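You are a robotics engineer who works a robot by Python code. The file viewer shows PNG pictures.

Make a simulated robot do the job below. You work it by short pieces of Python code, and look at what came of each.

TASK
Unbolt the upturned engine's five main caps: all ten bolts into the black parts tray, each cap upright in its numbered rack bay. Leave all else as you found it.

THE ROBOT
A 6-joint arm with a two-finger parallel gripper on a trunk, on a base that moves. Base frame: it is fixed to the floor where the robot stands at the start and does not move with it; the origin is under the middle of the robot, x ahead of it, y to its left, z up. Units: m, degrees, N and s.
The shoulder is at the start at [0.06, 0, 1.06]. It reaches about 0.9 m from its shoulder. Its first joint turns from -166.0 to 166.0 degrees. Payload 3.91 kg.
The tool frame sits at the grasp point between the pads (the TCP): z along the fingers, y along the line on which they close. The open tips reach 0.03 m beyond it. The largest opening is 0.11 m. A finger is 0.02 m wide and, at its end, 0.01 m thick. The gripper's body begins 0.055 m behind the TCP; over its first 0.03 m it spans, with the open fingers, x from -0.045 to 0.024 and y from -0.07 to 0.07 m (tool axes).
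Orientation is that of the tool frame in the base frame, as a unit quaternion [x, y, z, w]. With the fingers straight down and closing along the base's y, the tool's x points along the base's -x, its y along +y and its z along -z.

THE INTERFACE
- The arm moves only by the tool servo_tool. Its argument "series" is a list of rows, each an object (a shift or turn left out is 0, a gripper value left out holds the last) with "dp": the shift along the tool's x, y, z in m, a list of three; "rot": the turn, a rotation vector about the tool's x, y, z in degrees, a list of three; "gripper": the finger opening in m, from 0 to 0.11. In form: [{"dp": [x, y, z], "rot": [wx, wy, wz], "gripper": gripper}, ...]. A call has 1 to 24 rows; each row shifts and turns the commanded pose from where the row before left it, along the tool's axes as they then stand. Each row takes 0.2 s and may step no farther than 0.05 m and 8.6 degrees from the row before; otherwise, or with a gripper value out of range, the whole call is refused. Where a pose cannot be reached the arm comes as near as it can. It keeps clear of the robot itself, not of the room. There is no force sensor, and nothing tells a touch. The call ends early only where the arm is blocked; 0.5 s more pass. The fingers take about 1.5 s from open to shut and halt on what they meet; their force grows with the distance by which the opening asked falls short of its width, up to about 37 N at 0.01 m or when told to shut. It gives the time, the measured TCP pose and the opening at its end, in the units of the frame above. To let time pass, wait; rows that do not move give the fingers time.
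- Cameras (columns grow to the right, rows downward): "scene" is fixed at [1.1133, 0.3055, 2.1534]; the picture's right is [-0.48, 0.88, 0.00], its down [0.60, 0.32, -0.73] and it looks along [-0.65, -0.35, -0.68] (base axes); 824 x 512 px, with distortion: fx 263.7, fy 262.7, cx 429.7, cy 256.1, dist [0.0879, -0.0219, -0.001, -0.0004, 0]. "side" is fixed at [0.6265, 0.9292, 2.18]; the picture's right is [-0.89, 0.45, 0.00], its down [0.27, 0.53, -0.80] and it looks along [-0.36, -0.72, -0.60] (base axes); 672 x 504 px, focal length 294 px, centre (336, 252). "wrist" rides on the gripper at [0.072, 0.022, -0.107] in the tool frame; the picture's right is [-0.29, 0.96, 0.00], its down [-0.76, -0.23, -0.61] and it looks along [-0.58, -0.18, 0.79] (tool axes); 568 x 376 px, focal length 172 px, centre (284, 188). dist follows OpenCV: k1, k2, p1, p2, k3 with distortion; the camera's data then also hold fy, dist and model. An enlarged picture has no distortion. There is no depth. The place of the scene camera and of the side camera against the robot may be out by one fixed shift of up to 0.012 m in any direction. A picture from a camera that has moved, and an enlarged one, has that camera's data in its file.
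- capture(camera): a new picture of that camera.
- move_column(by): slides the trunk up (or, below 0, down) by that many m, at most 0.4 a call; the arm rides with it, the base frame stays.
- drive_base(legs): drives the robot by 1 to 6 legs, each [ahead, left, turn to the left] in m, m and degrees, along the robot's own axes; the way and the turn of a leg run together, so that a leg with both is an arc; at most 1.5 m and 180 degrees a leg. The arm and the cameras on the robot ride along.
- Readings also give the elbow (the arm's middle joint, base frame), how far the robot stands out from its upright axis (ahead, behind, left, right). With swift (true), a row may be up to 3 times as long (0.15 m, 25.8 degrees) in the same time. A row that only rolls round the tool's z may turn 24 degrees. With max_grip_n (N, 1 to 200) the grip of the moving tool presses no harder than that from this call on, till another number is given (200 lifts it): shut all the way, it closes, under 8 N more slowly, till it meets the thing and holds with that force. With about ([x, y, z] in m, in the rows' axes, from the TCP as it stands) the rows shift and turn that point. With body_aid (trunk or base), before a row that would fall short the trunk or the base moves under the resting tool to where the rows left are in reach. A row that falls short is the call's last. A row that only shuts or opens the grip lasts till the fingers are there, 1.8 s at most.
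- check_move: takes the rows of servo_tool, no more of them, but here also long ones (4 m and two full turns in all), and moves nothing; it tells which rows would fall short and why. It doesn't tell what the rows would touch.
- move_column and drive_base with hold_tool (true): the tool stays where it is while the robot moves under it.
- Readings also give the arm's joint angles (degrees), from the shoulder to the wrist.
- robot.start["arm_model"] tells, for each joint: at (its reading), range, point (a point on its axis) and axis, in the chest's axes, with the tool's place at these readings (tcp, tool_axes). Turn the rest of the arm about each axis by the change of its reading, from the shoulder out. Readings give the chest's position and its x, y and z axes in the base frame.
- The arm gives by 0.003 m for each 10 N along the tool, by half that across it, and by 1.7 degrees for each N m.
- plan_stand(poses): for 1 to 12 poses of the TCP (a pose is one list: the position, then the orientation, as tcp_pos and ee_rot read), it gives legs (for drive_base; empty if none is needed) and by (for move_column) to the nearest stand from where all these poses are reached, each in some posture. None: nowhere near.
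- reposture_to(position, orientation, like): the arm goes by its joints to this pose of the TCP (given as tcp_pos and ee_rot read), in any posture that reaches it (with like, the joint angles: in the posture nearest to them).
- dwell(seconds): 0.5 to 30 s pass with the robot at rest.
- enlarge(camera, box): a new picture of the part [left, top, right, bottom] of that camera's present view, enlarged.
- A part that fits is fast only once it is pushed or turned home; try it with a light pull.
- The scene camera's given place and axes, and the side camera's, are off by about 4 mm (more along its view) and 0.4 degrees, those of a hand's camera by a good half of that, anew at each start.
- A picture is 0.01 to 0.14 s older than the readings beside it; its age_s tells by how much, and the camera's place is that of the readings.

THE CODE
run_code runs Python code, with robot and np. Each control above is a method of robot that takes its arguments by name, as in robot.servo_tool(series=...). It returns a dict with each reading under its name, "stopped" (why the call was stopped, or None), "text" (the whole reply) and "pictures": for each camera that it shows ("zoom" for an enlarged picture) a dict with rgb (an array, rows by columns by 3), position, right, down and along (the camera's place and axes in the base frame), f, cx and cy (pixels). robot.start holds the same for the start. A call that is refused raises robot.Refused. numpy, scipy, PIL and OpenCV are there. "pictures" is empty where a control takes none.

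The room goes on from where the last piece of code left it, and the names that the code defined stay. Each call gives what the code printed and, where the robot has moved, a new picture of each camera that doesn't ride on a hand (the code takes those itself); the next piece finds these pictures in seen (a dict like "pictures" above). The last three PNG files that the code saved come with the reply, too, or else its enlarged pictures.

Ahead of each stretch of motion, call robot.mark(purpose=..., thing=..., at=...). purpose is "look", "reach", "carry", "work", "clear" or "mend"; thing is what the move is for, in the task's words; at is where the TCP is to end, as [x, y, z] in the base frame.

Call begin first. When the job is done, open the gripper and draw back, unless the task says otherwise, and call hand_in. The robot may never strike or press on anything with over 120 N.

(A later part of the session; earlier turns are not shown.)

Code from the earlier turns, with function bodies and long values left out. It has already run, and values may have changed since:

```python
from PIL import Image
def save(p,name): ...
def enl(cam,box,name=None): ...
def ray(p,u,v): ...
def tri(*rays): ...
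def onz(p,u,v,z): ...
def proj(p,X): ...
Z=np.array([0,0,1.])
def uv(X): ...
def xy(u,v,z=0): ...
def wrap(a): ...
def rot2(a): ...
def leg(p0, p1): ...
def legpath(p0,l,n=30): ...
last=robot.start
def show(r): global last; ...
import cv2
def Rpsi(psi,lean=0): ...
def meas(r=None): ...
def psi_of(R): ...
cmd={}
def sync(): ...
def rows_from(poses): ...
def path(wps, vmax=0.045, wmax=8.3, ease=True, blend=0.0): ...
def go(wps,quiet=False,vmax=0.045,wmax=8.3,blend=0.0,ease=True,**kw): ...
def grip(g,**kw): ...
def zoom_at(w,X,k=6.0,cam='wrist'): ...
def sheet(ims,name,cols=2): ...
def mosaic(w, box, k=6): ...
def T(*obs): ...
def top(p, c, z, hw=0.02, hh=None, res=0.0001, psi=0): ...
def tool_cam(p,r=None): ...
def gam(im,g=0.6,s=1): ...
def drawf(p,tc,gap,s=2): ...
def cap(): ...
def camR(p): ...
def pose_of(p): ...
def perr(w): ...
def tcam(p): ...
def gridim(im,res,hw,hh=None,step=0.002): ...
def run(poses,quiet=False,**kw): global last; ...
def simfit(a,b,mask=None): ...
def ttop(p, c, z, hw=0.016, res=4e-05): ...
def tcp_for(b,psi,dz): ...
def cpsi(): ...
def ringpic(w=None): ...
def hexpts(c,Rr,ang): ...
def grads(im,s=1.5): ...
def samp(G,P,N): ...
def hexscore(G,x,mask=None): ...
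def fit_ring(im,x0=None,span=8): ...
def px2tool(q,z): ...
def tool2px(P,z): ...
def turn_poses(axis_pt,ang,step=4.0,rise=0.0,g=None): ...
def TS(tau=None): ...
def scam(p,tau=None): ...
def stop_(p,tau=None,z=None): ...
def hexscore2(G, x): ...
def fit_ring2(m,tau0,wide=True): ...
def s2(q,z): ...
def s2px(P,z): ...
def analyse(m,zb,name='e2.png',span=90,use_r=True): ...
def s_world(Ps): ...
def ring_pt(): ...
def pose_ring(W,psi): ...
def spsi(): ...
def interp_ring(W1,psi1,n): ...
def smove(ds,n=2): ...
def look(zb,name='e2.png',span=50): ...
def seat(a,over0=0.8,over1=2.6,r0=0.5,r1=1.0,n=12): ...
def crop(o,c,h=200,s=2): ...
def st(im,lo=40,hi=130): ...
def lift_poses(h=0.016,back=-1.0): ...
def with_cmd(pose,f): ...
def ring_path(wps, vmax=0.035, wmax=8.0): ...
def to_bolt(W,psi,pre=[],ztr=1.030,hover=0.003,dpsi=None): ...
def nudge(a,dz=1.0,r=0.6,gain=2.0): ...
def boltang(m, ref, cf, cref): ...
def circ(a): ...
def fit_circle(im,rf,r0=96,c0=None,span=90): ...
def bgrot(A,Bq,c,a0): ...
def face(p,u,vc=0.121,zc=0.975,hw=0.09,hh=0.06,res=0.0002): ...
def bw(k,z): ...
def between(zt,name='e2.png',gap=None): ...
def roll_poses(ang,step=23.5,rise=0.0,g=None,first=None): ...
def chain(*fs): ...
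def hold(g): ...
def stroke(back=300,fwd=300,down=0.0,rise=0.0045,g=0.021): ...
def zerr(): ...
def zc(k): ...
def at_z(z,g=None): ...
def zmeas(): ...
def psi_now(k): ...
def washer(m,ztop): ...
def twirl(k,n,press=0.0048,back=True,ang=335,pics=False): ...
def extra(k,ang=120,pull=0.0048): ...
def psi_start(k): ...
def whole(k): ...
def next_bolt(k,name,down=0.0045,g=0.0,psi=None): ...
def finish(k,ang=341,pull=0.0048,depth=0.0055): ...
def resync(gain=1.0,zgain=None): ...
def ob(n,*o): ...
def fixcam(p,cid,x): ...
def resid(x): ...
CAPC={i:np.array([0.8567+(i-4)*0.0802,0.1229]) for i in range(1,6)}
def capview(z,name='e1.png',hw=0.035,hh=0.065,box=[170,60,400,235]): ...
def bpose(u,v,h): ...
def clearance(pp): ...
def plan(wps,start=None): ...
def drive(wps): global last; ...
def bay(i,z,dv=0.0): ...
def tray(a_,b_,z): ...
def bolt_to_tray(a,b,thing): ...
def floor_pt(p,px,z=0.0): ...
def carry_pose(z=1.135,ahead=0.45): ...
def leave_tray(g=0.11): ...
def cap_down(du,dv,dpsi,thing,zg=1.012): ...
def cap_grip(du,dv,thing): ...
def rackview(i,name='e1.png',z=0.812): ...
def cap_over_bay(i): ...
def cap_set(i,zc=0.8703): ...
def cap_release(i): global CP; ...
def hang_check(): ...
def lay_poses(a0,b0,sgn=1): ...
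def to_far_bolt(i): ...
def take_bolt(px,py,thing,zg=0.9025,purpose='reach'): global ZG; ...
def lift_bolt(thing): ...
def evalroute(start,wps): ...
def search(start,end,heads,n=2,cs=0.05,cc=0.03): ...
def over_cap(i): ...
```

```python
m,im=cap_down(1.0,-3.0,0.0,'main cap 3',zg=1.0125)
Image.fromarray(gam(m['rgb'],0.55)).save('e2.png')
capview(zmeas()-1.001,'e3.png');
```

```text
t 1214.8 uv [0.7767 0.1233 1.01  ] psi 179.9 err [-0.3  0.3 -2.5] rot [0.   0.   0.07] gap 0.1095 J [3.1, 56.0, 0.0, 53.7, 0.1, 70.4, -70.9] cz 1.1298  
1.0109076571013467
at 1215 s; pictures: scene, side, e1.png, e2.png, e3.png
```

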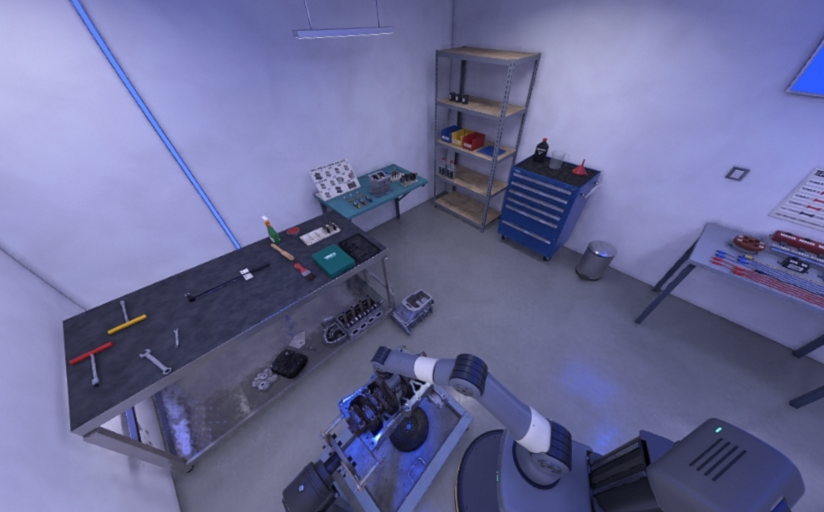

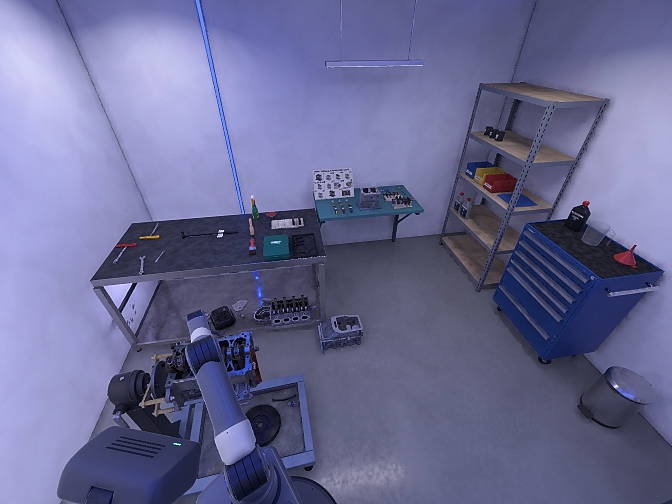

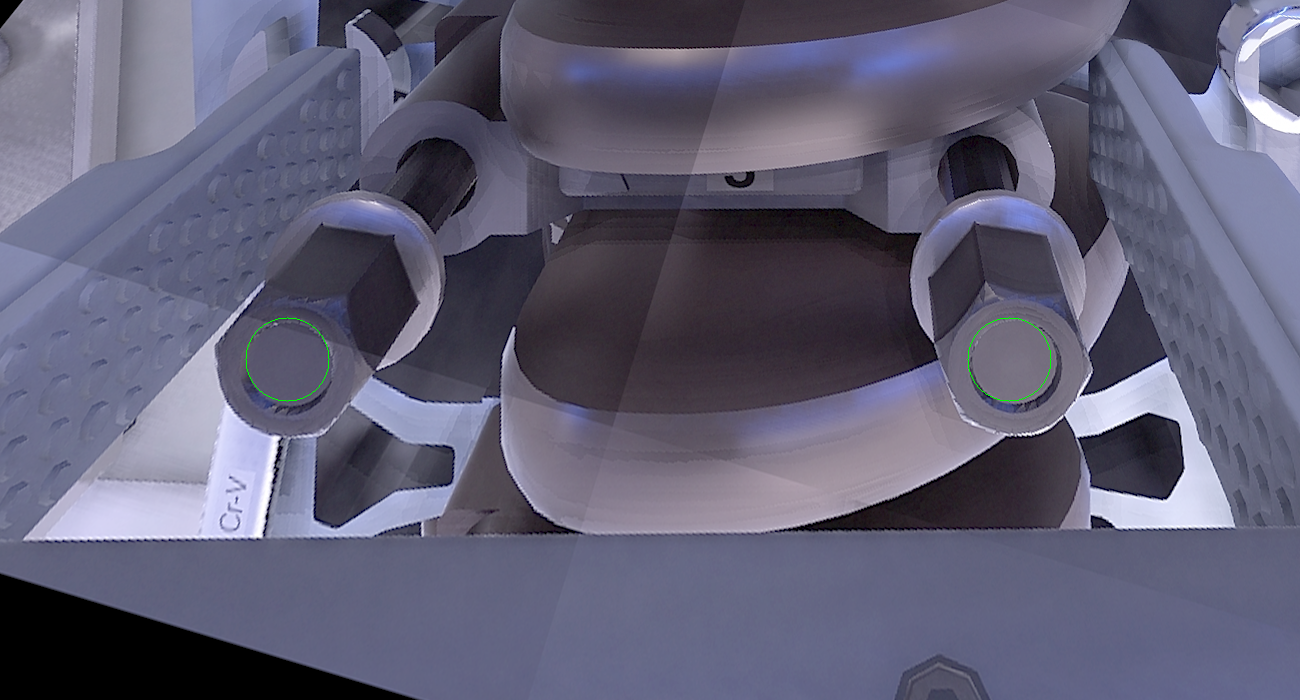

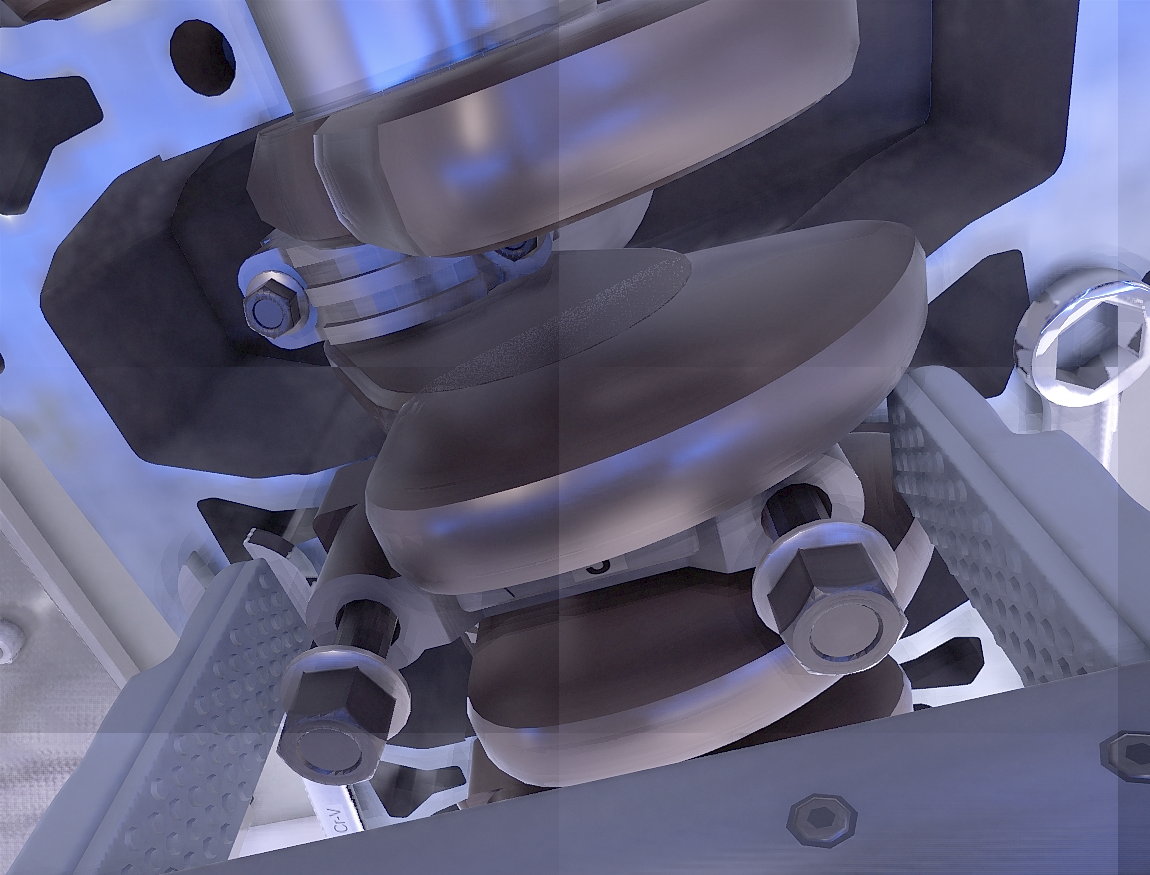

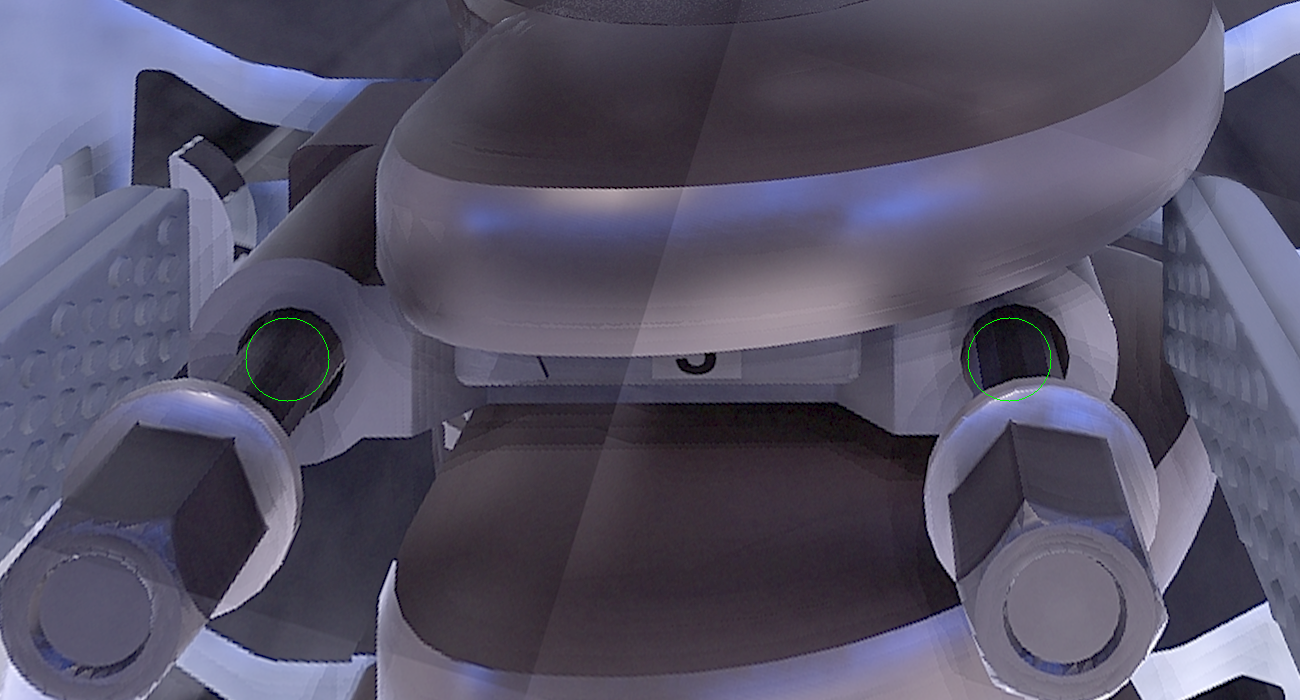

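```python
cap_grip(0.0,0.3,'main cap 3')
```

```text
t 1216.2 uv [0.7772 0.1241 1.0114] psi 179.9 err [ 0.2  0.9 -1.1] rot [-0.1   0.13  0.07] gap 0.0947 J [3.0, 56.1, 0.0, 53.4, 0.1, 70.7, -70.8] cz 1.1298  
t 1218.0 uv [0.7771 0.1234 1.0445] psi -180.0 err [0.1 0.1 0. ] rot [-0.33  0.15 -0.05] gap 0.0947 J [3.1, 53.8, 0.0, 51.7, 0.0, 74.7, -70.8] cz 1.1298
at 1218 s; pictures: scene, side, e1.png, e2.png
```

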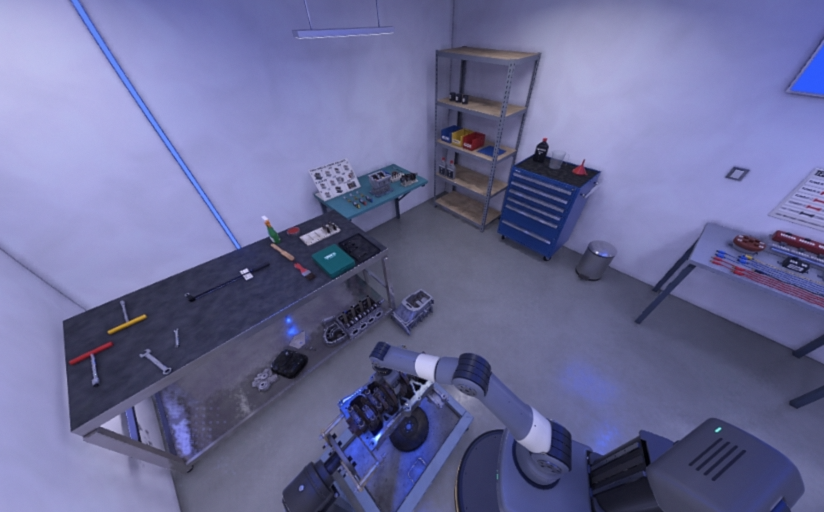

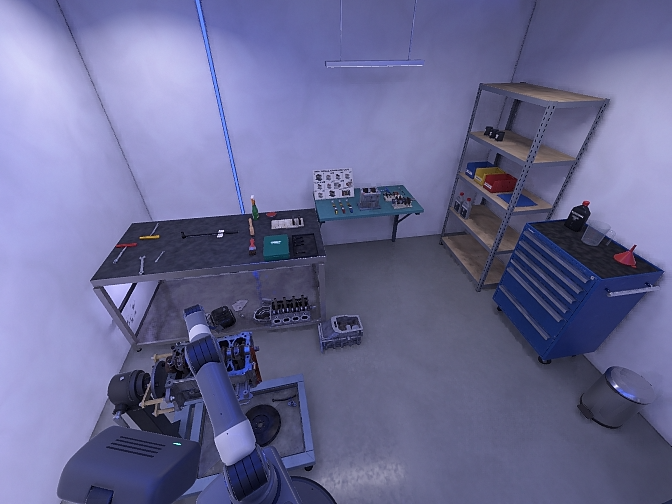

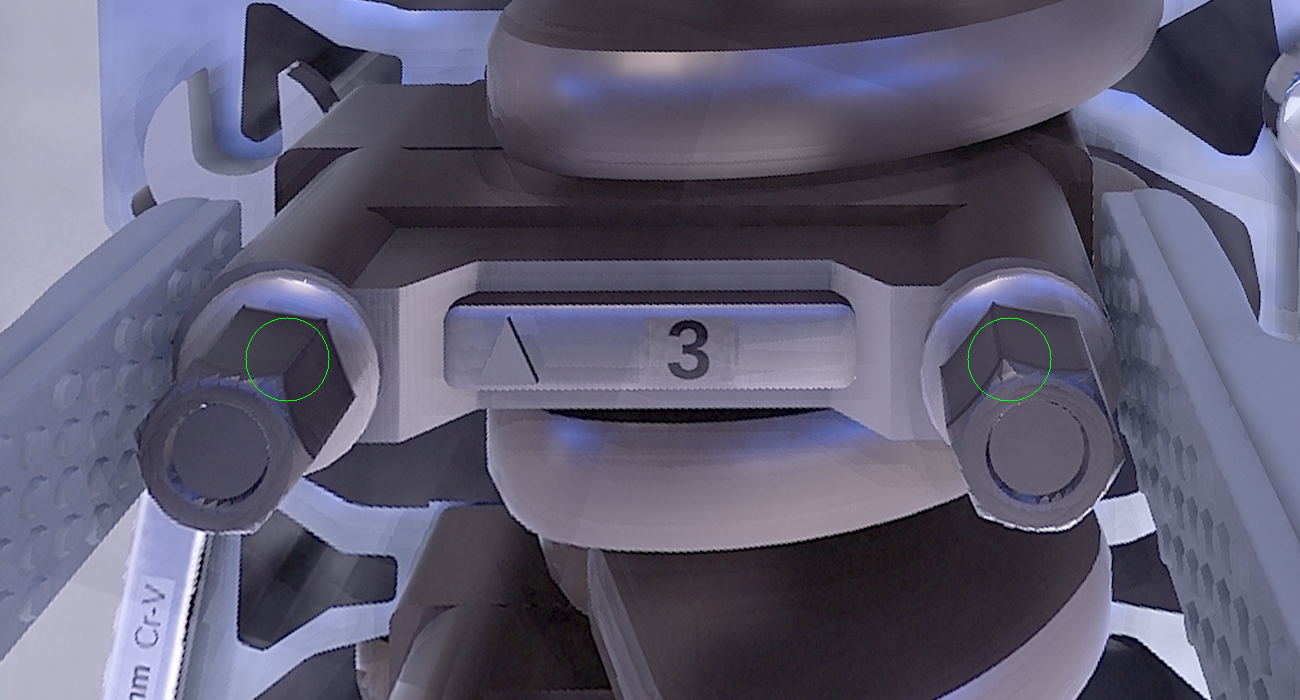

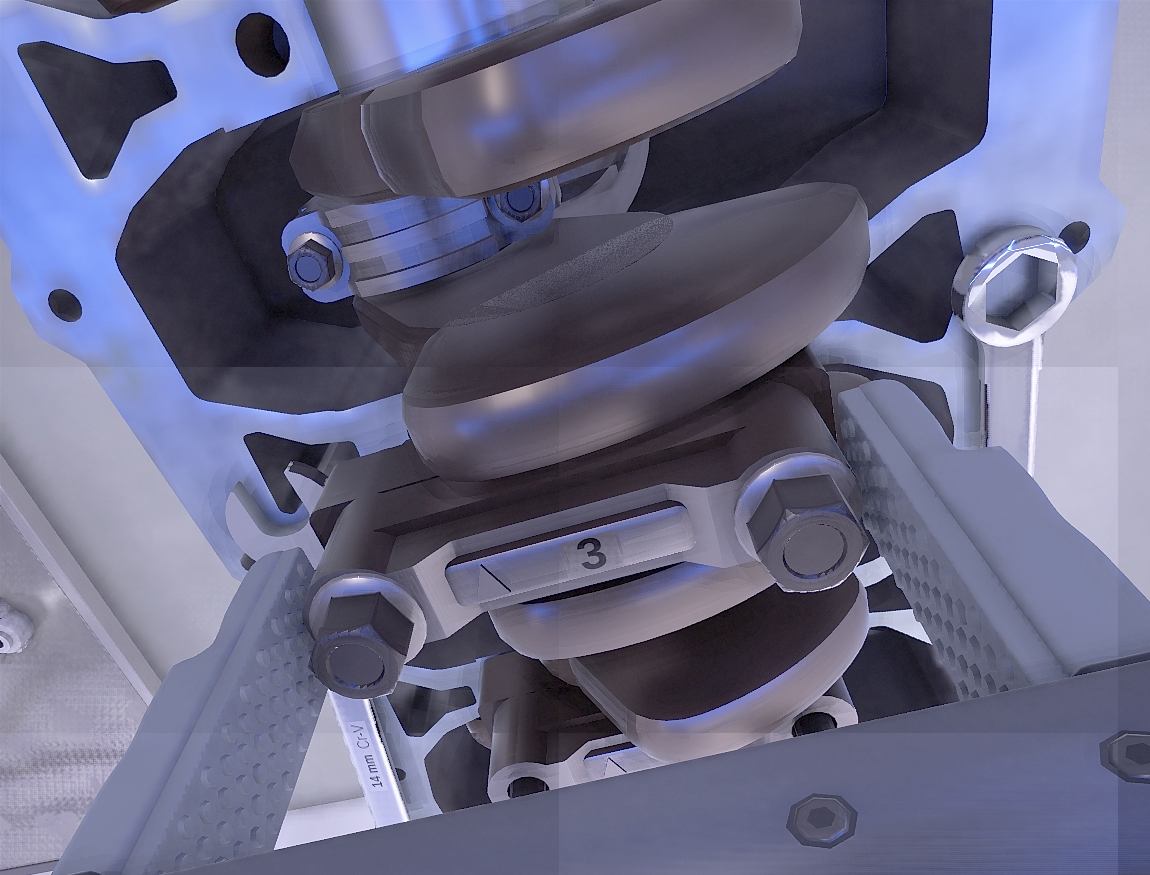

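```python
def cap_away(i):
    p,R=carry_pose(1.145,0.55)
    robot.mark(purpose='carry',thing='main cap %d to rack bay %d'%(i,i),at=bay(i,0.8715).round(4).tolist())
    p1=cmd['p'].copy();p1[2]=1.122
    go([(p1,None,None)],vmax=0.014,quiet=True)
    go([(p,R,None)],vmax=0.022,wmax=7)
    capview(0.0115,'e1.png')
    assert last['finger_gap']>0.09
cap_away(3)
drive([(0.15,0.75,-62),(-0.62,-0.49,-40)])
drive([(-0.295,-1.125,-10)])
m,im=capview(0.0115,'e2.png')
w=cap();Image.fromarray(cv2.resize(gam(w['rgb'],0.6),None,fx=2,fy=2,interpolation=cv2.INTER_CUBIC)).save('e3.png')
```

```text
t 1222.7 uv [0.7717 0.2269 1.1457] psi 112.1 err [ 2.7 -1.2  0.7] rot [-0.27  0.39  0.19] gap 0.0947 J [-0.2, 32.8, 0.0, 69.5, 0.2, 78.1, 0.2] cz 1.1298  
[[-0.186, -0.366, 5.7], [0.482, -1.387, 22.0]] {'stand': np.float64(0.059), 'casting': np.float64(0.066), 'bench': np.float64(0.42)}
t 1272.8 base uv [-0.6091 -0.4764] head -40.8 tcp [-0.188  -0.8388  1.1466] gap 0.0947  
[[0.569, -0.457, 30.8]] {'stand': np.float64(0.71), 'casting': np.float64(0.028), 'bench': np.float64(0.05)}
t 1276.8 base uv [-0.3075 -1.1256] head -11.5 tcp [ 0.2368 -1.2338  1.1461] gap 0.0947
at 1277 s; pictures: scene, side, e1.png, e2.png, e3.png
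```

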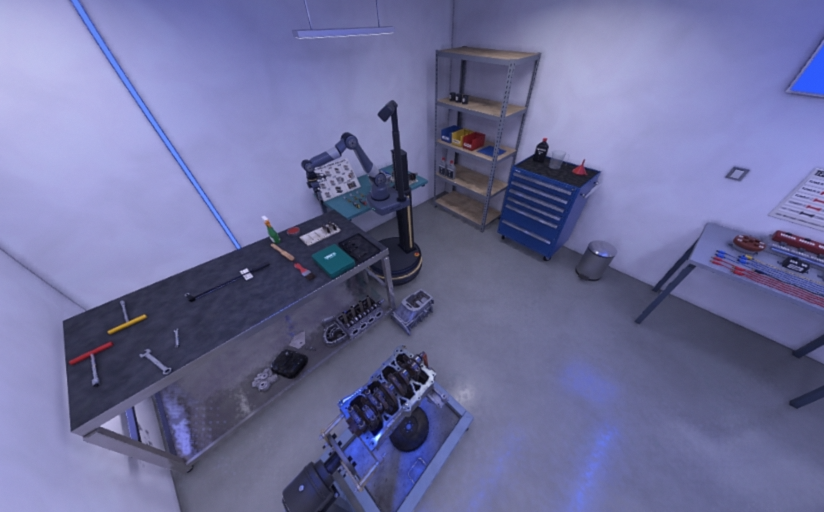

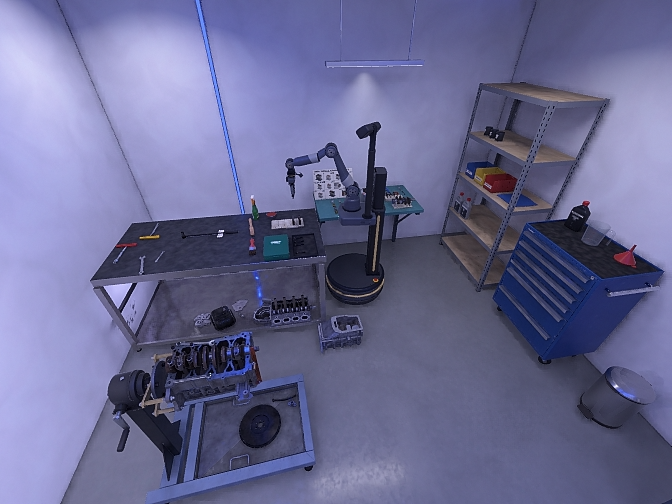

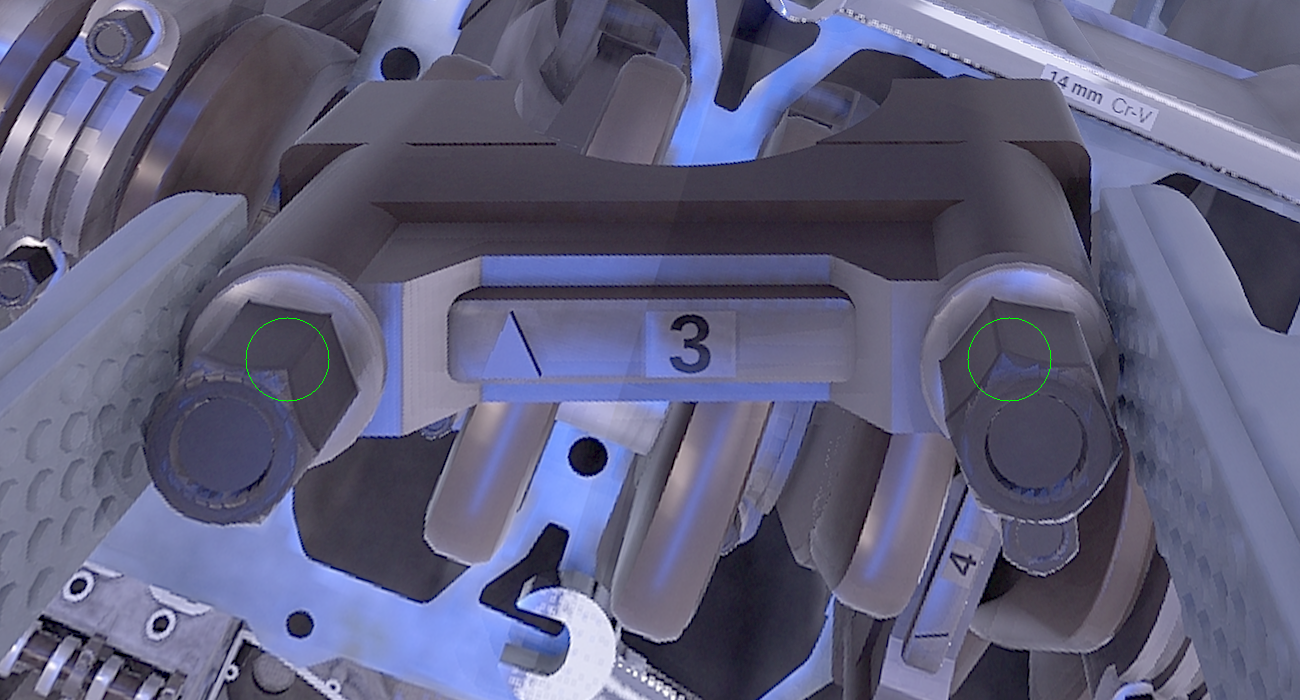

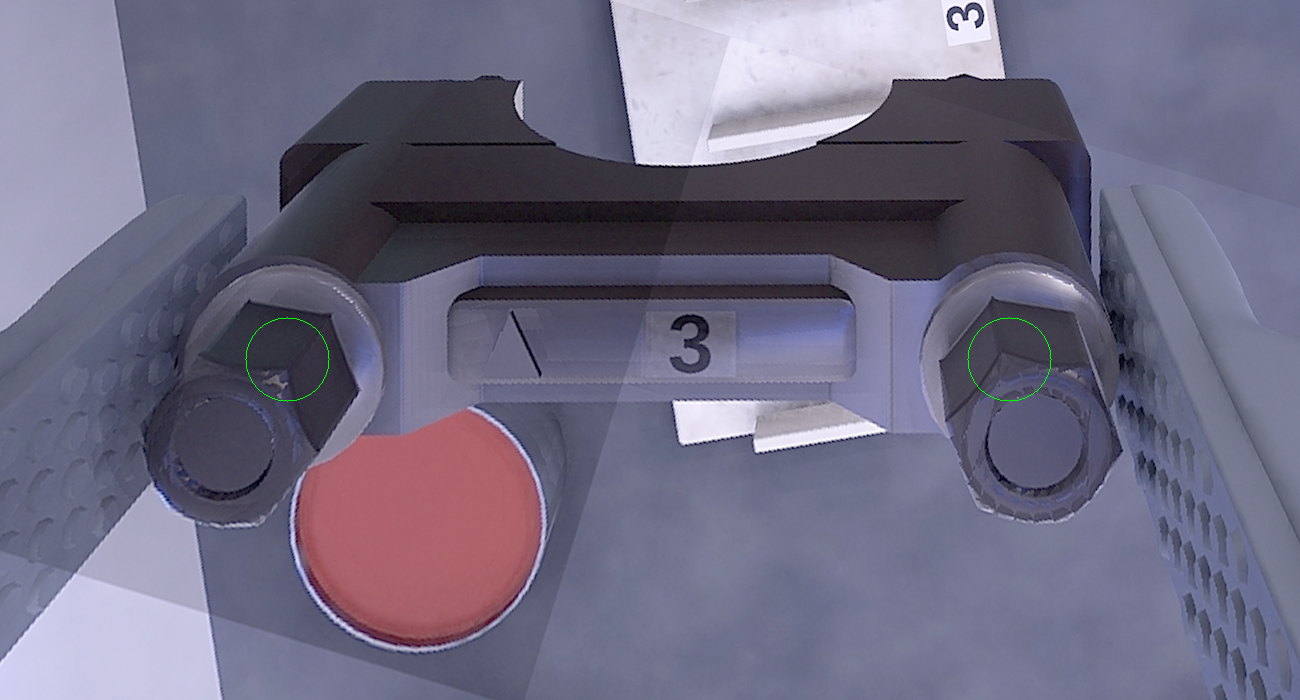

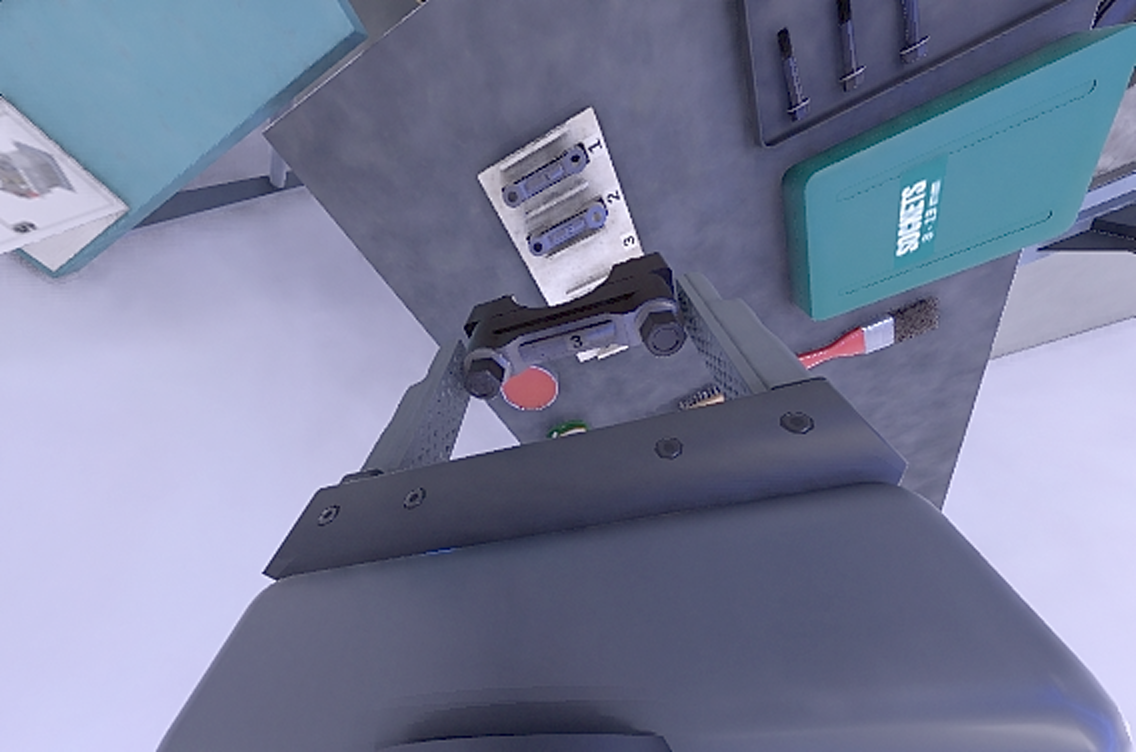

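```python
cap_over_bay(3)
```

```text
t 1278.7 uv [ 0.3124 -1.2499  0.918 ] psi 176.9 err [ 1.2 -0.6  0. ] rot [-0.53  0.31  0.18] gap 0.0947 J [-0.1, 61.1, 0.0, 61.7, 0.6, 57.5, -8.9] cz 1.13
at 1279 s; pictures: scene, side, e1.png, e2.png
```

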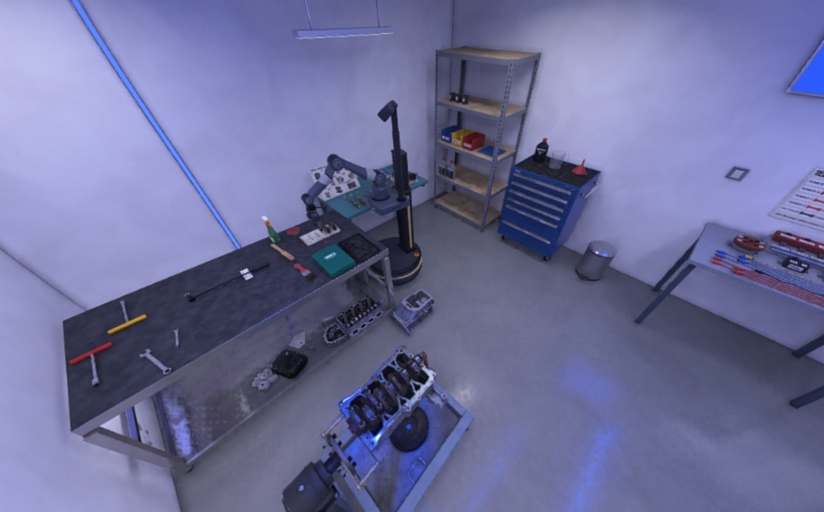

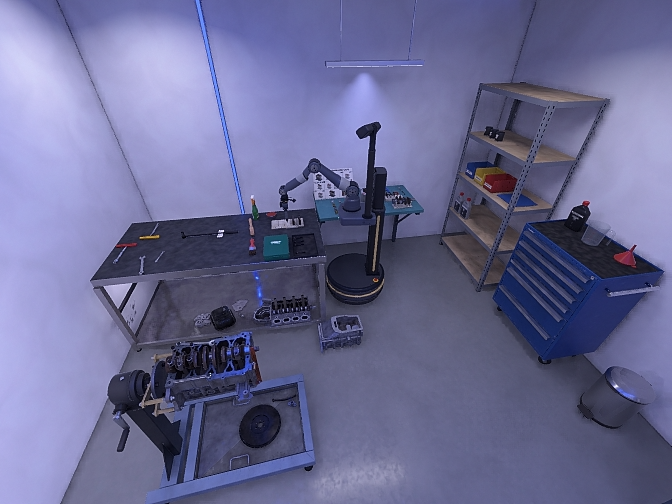

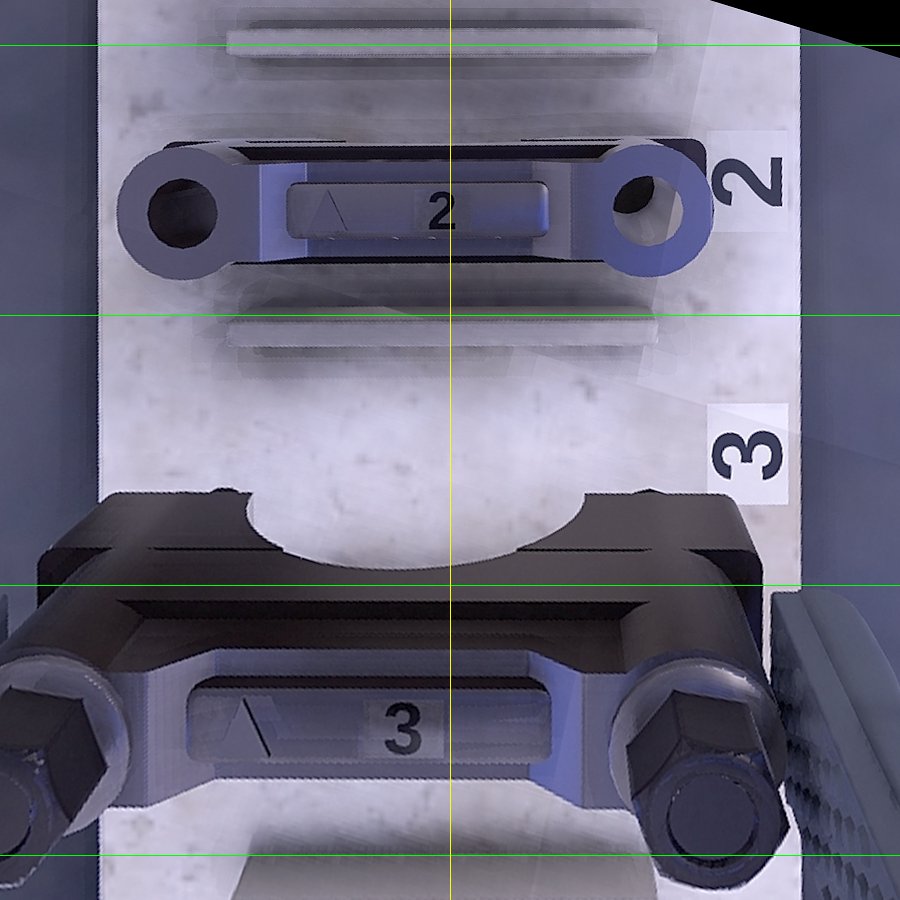

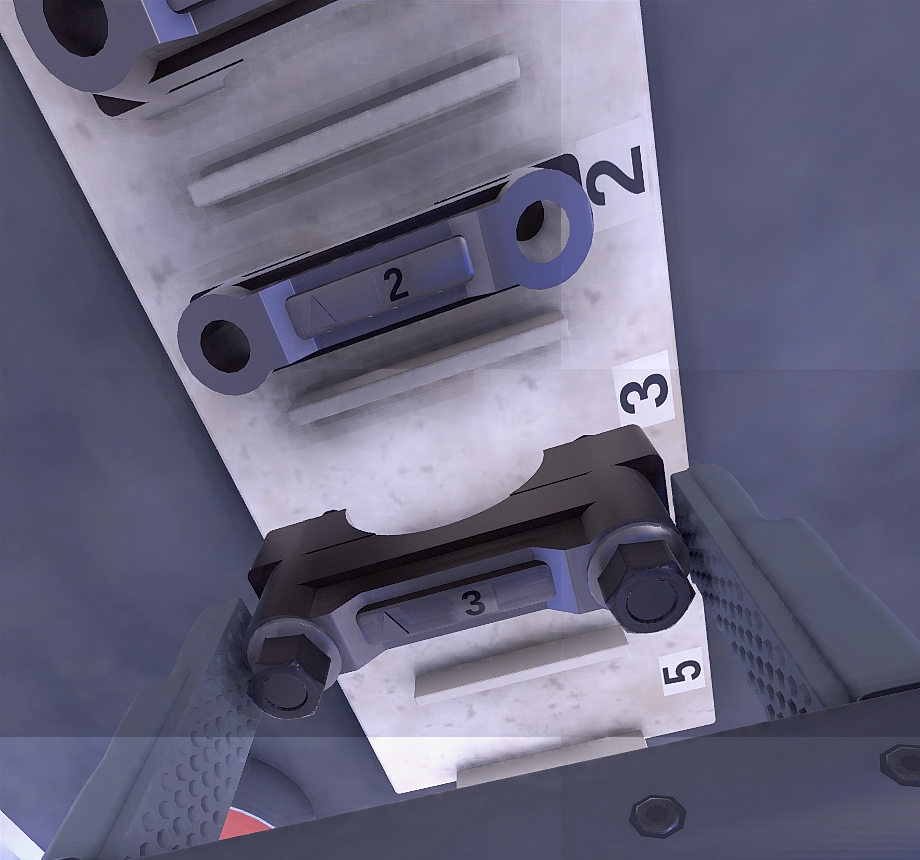

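```python
cap_set(3,0.8700)
```

```text
t 1280.5 uv [ 0.3084 -1.2455  0.8714] psi 177.1 err [-2.8  3.8  1.4] rot [-0.5   0.54  0.05] gap 0.0947 J [-0.3, 65.7, 0.0, 62.0, 0.6, 52.7, -8.8] cz 1.13  
z 0.8717659827512408
at 1281 s; pictures: scene, side, e1.png, e2.png
```

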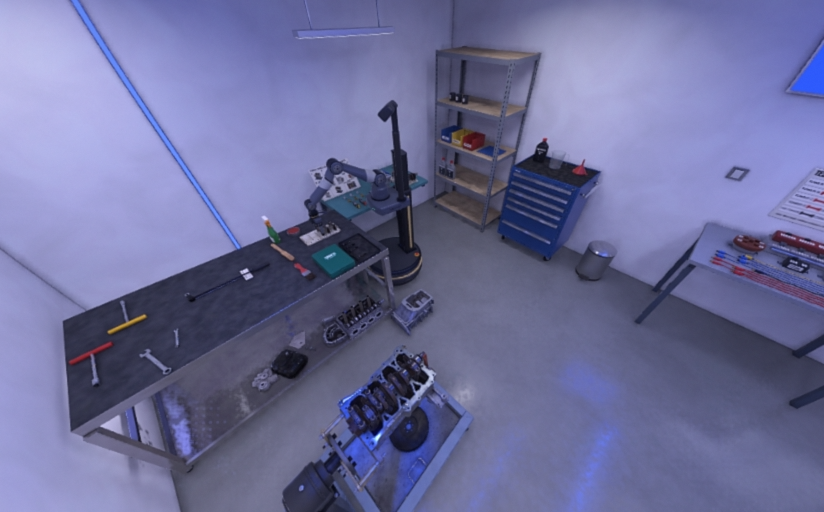

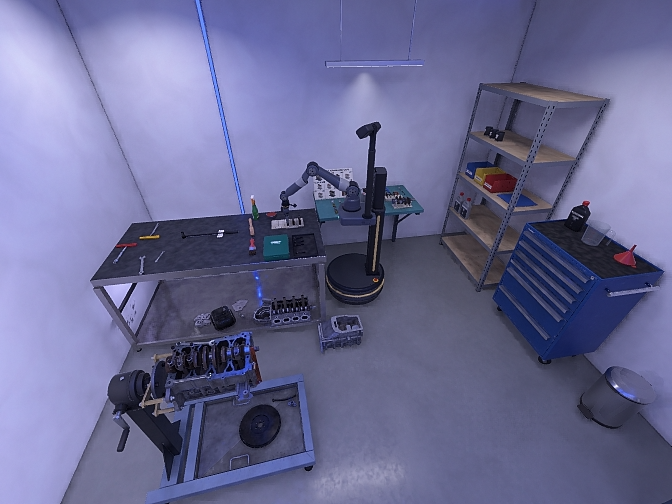

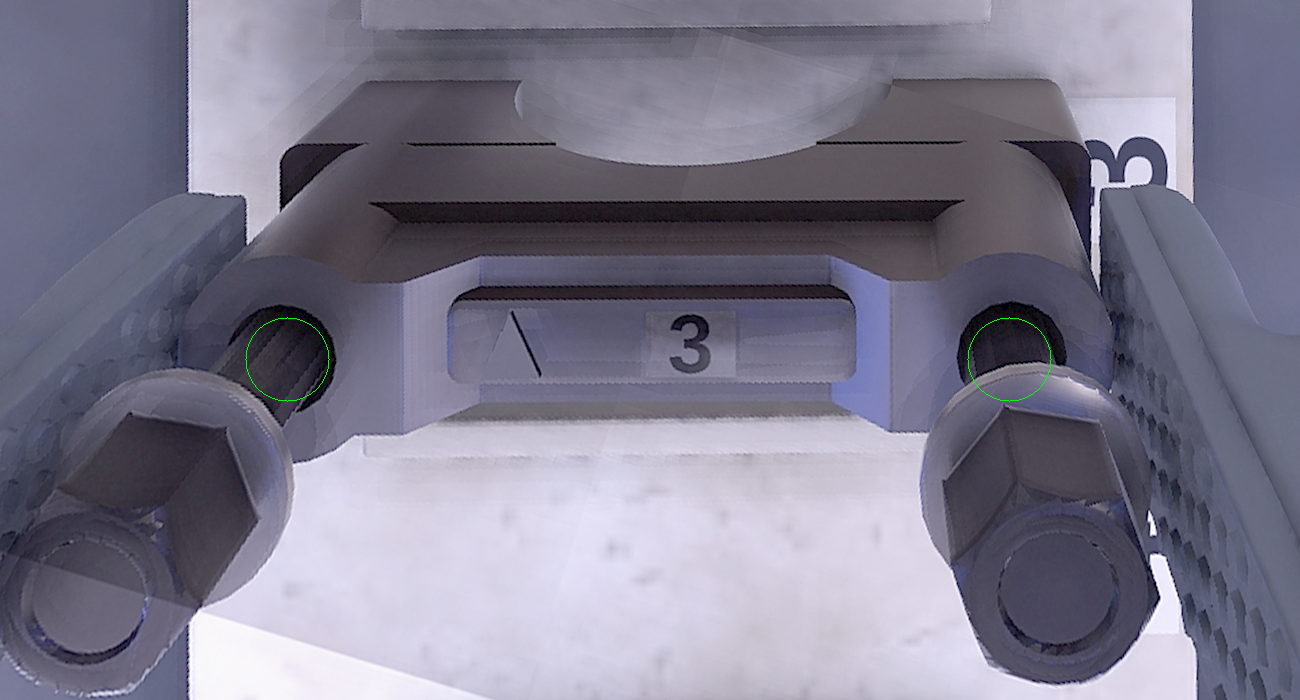

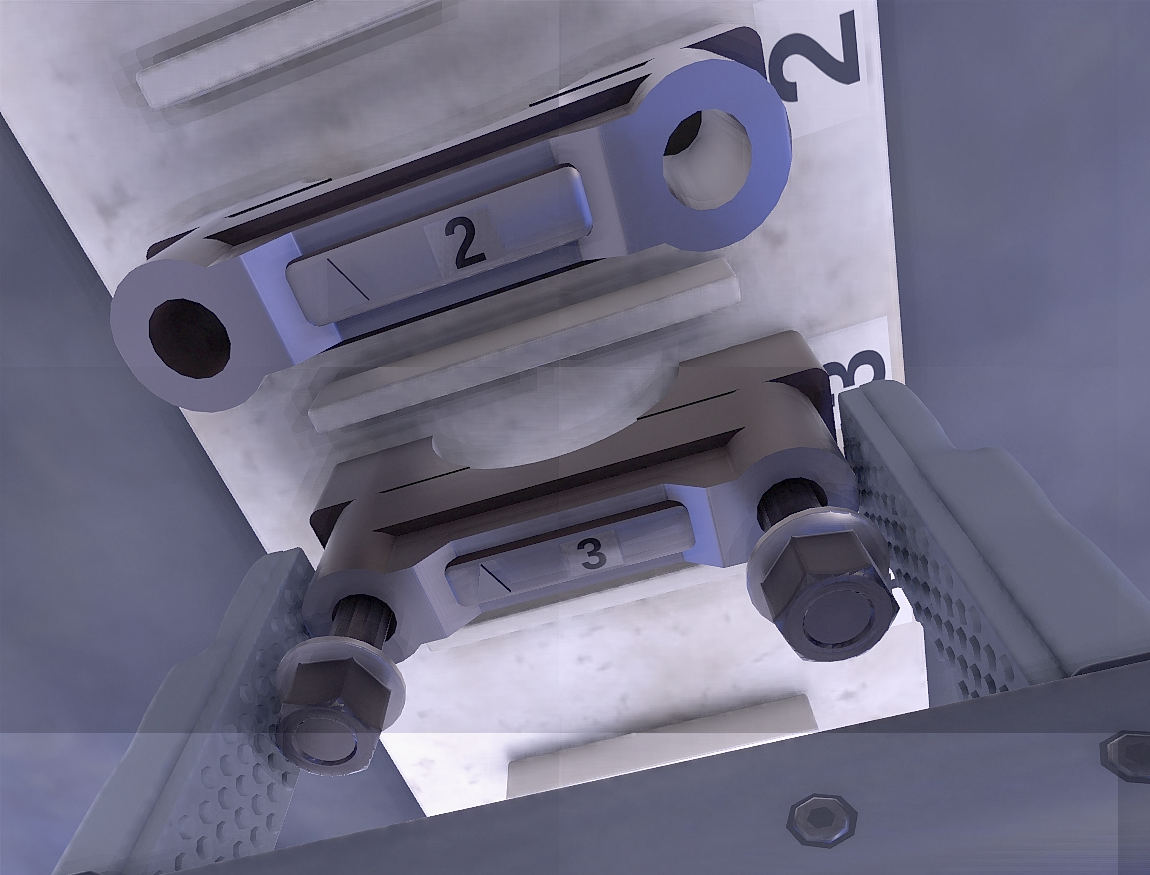

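```python
run([(cmd['p']-0.0014*Z,cmd['R'],None)]);print(zmeas())
m,im=capview(0.0115,'e1.png')
```

```text
t 1281.0 uv [ 0.3101 -1.2477  0.8708] psi 177.1 err [-1.1  1.6  2.2] rot [-0.5   0.54  0.05] gap 0.0947 J [-0.2, 65.8, 0.0, 61.8, 0.5, 52.7, -8.8] cz 1.13  
0.8710380469276268
at 1281 s; pictures: scene, side, e1.png
```

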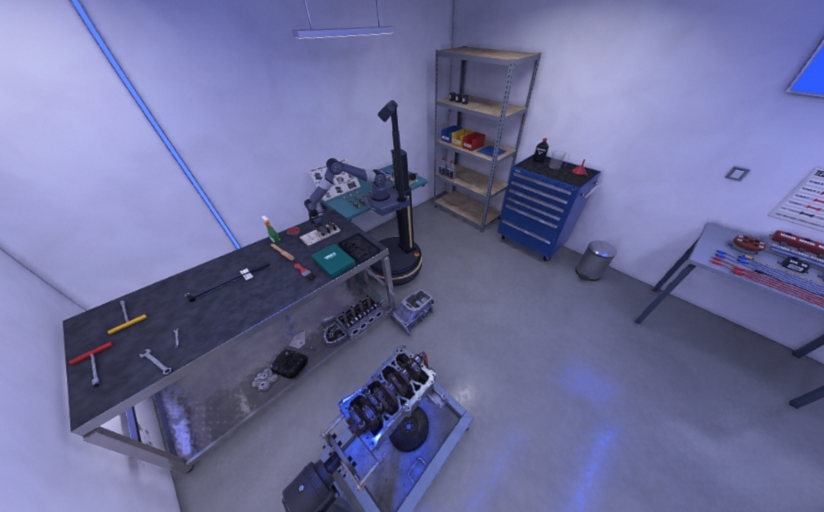

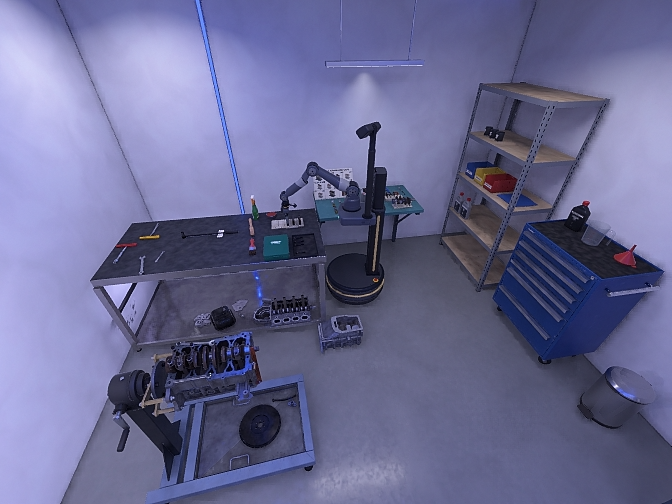

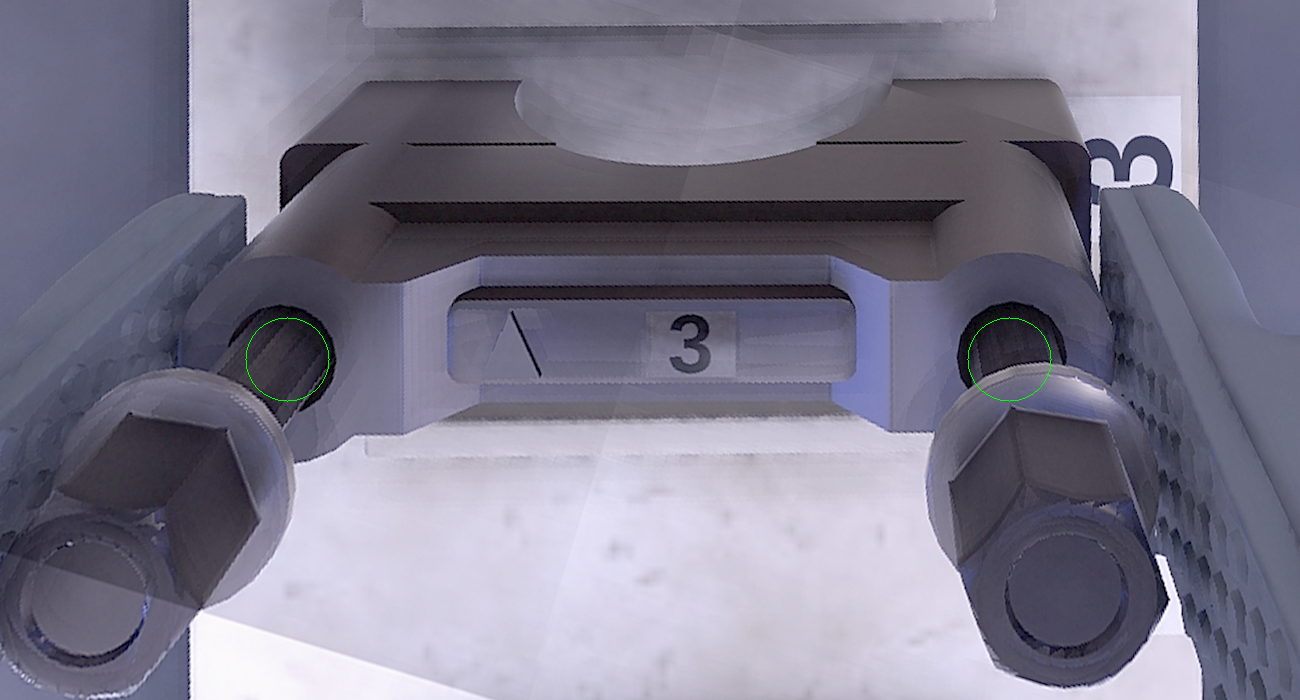

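```python
cap_release(3)
enl('scene',[305,205,385,270],'e3.png')
```

```text
[ 0.3099 -1.2477  0.871 ]
t 1283.9 uv [ 0.3095 -1.2108  0.9345] psi 177.0 err [-3.5  2.4  2.5] rot [-0.26  0.62  0.05] gap 0.0345 J [-4.0, 58.7, 0.0, 63.6, 0.3, 58.2, -4.9] cz 1.13
at 1284 s; pictures: scene, side, e1.png, e3.png
```

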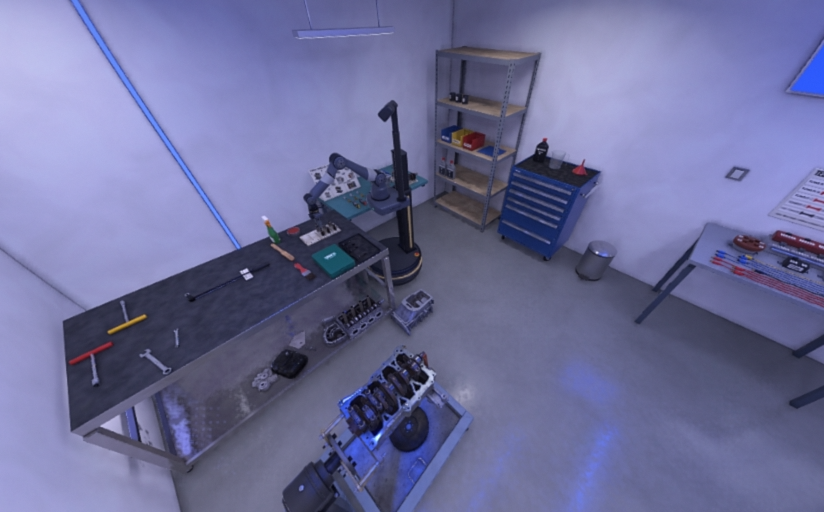

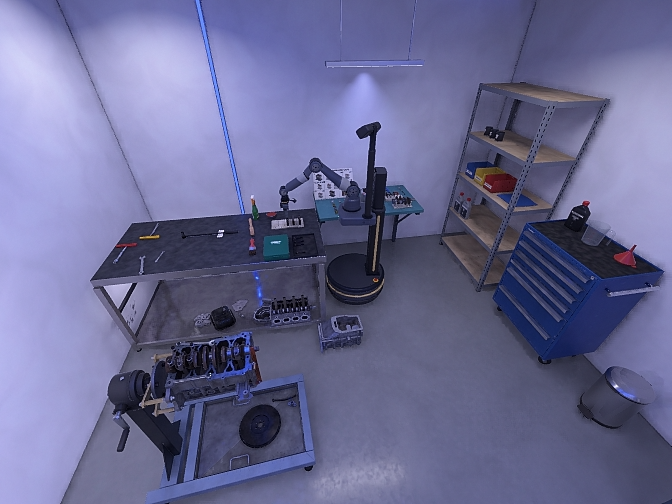

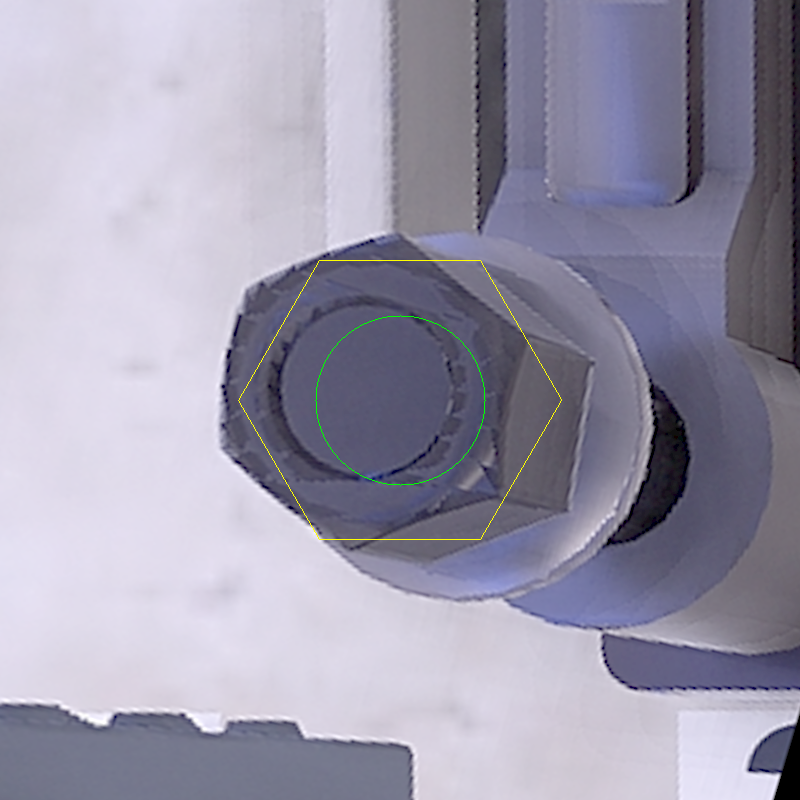

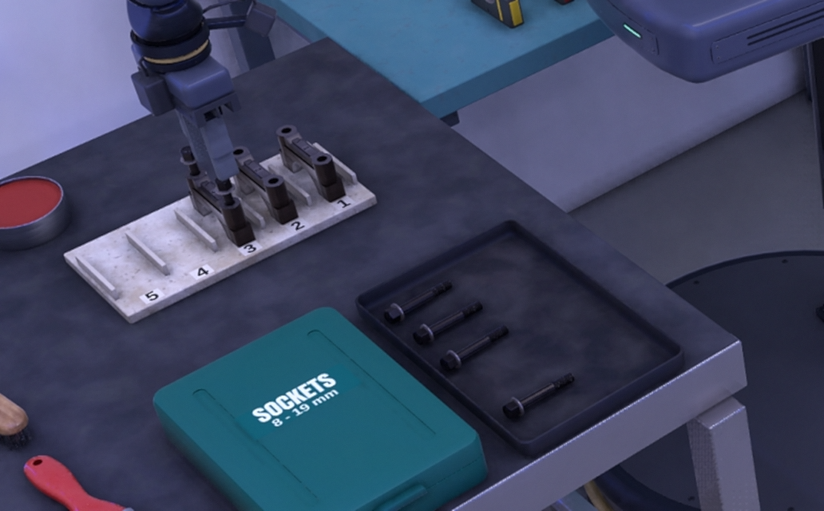

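```python
take_bolt(366,389,'first bolt of cap 3');lift_bolt('first bolt of cap 3');hang_check()
```

```text
t 1286.3 uv [ 0.3123 -1.2119  0.9016] psi 176.9 err [ 2.1 -0.9 -0.9] rot [-0.16  0.49  0.18] gap 0.0183 J [-3.9, 62.2, 0.0, 63.2, 0.2, 55.0, -4.9] cz 1.13  
ZG 0.9008611347738151
t 1288.5 uv [ 0.3123 -1.2109  0.9671] psi 176.9 err [ 2.1  0.1 -0.9] rot [-0.26  0.62  0.18] gap 0.0183 J [-4.0, 55.8, 0.0, 62.8, 0.2, 61.9, -4.8] cz 1.13
at 1289 s; pictures: scene, side, e1.png, e2.png, e3.png
```

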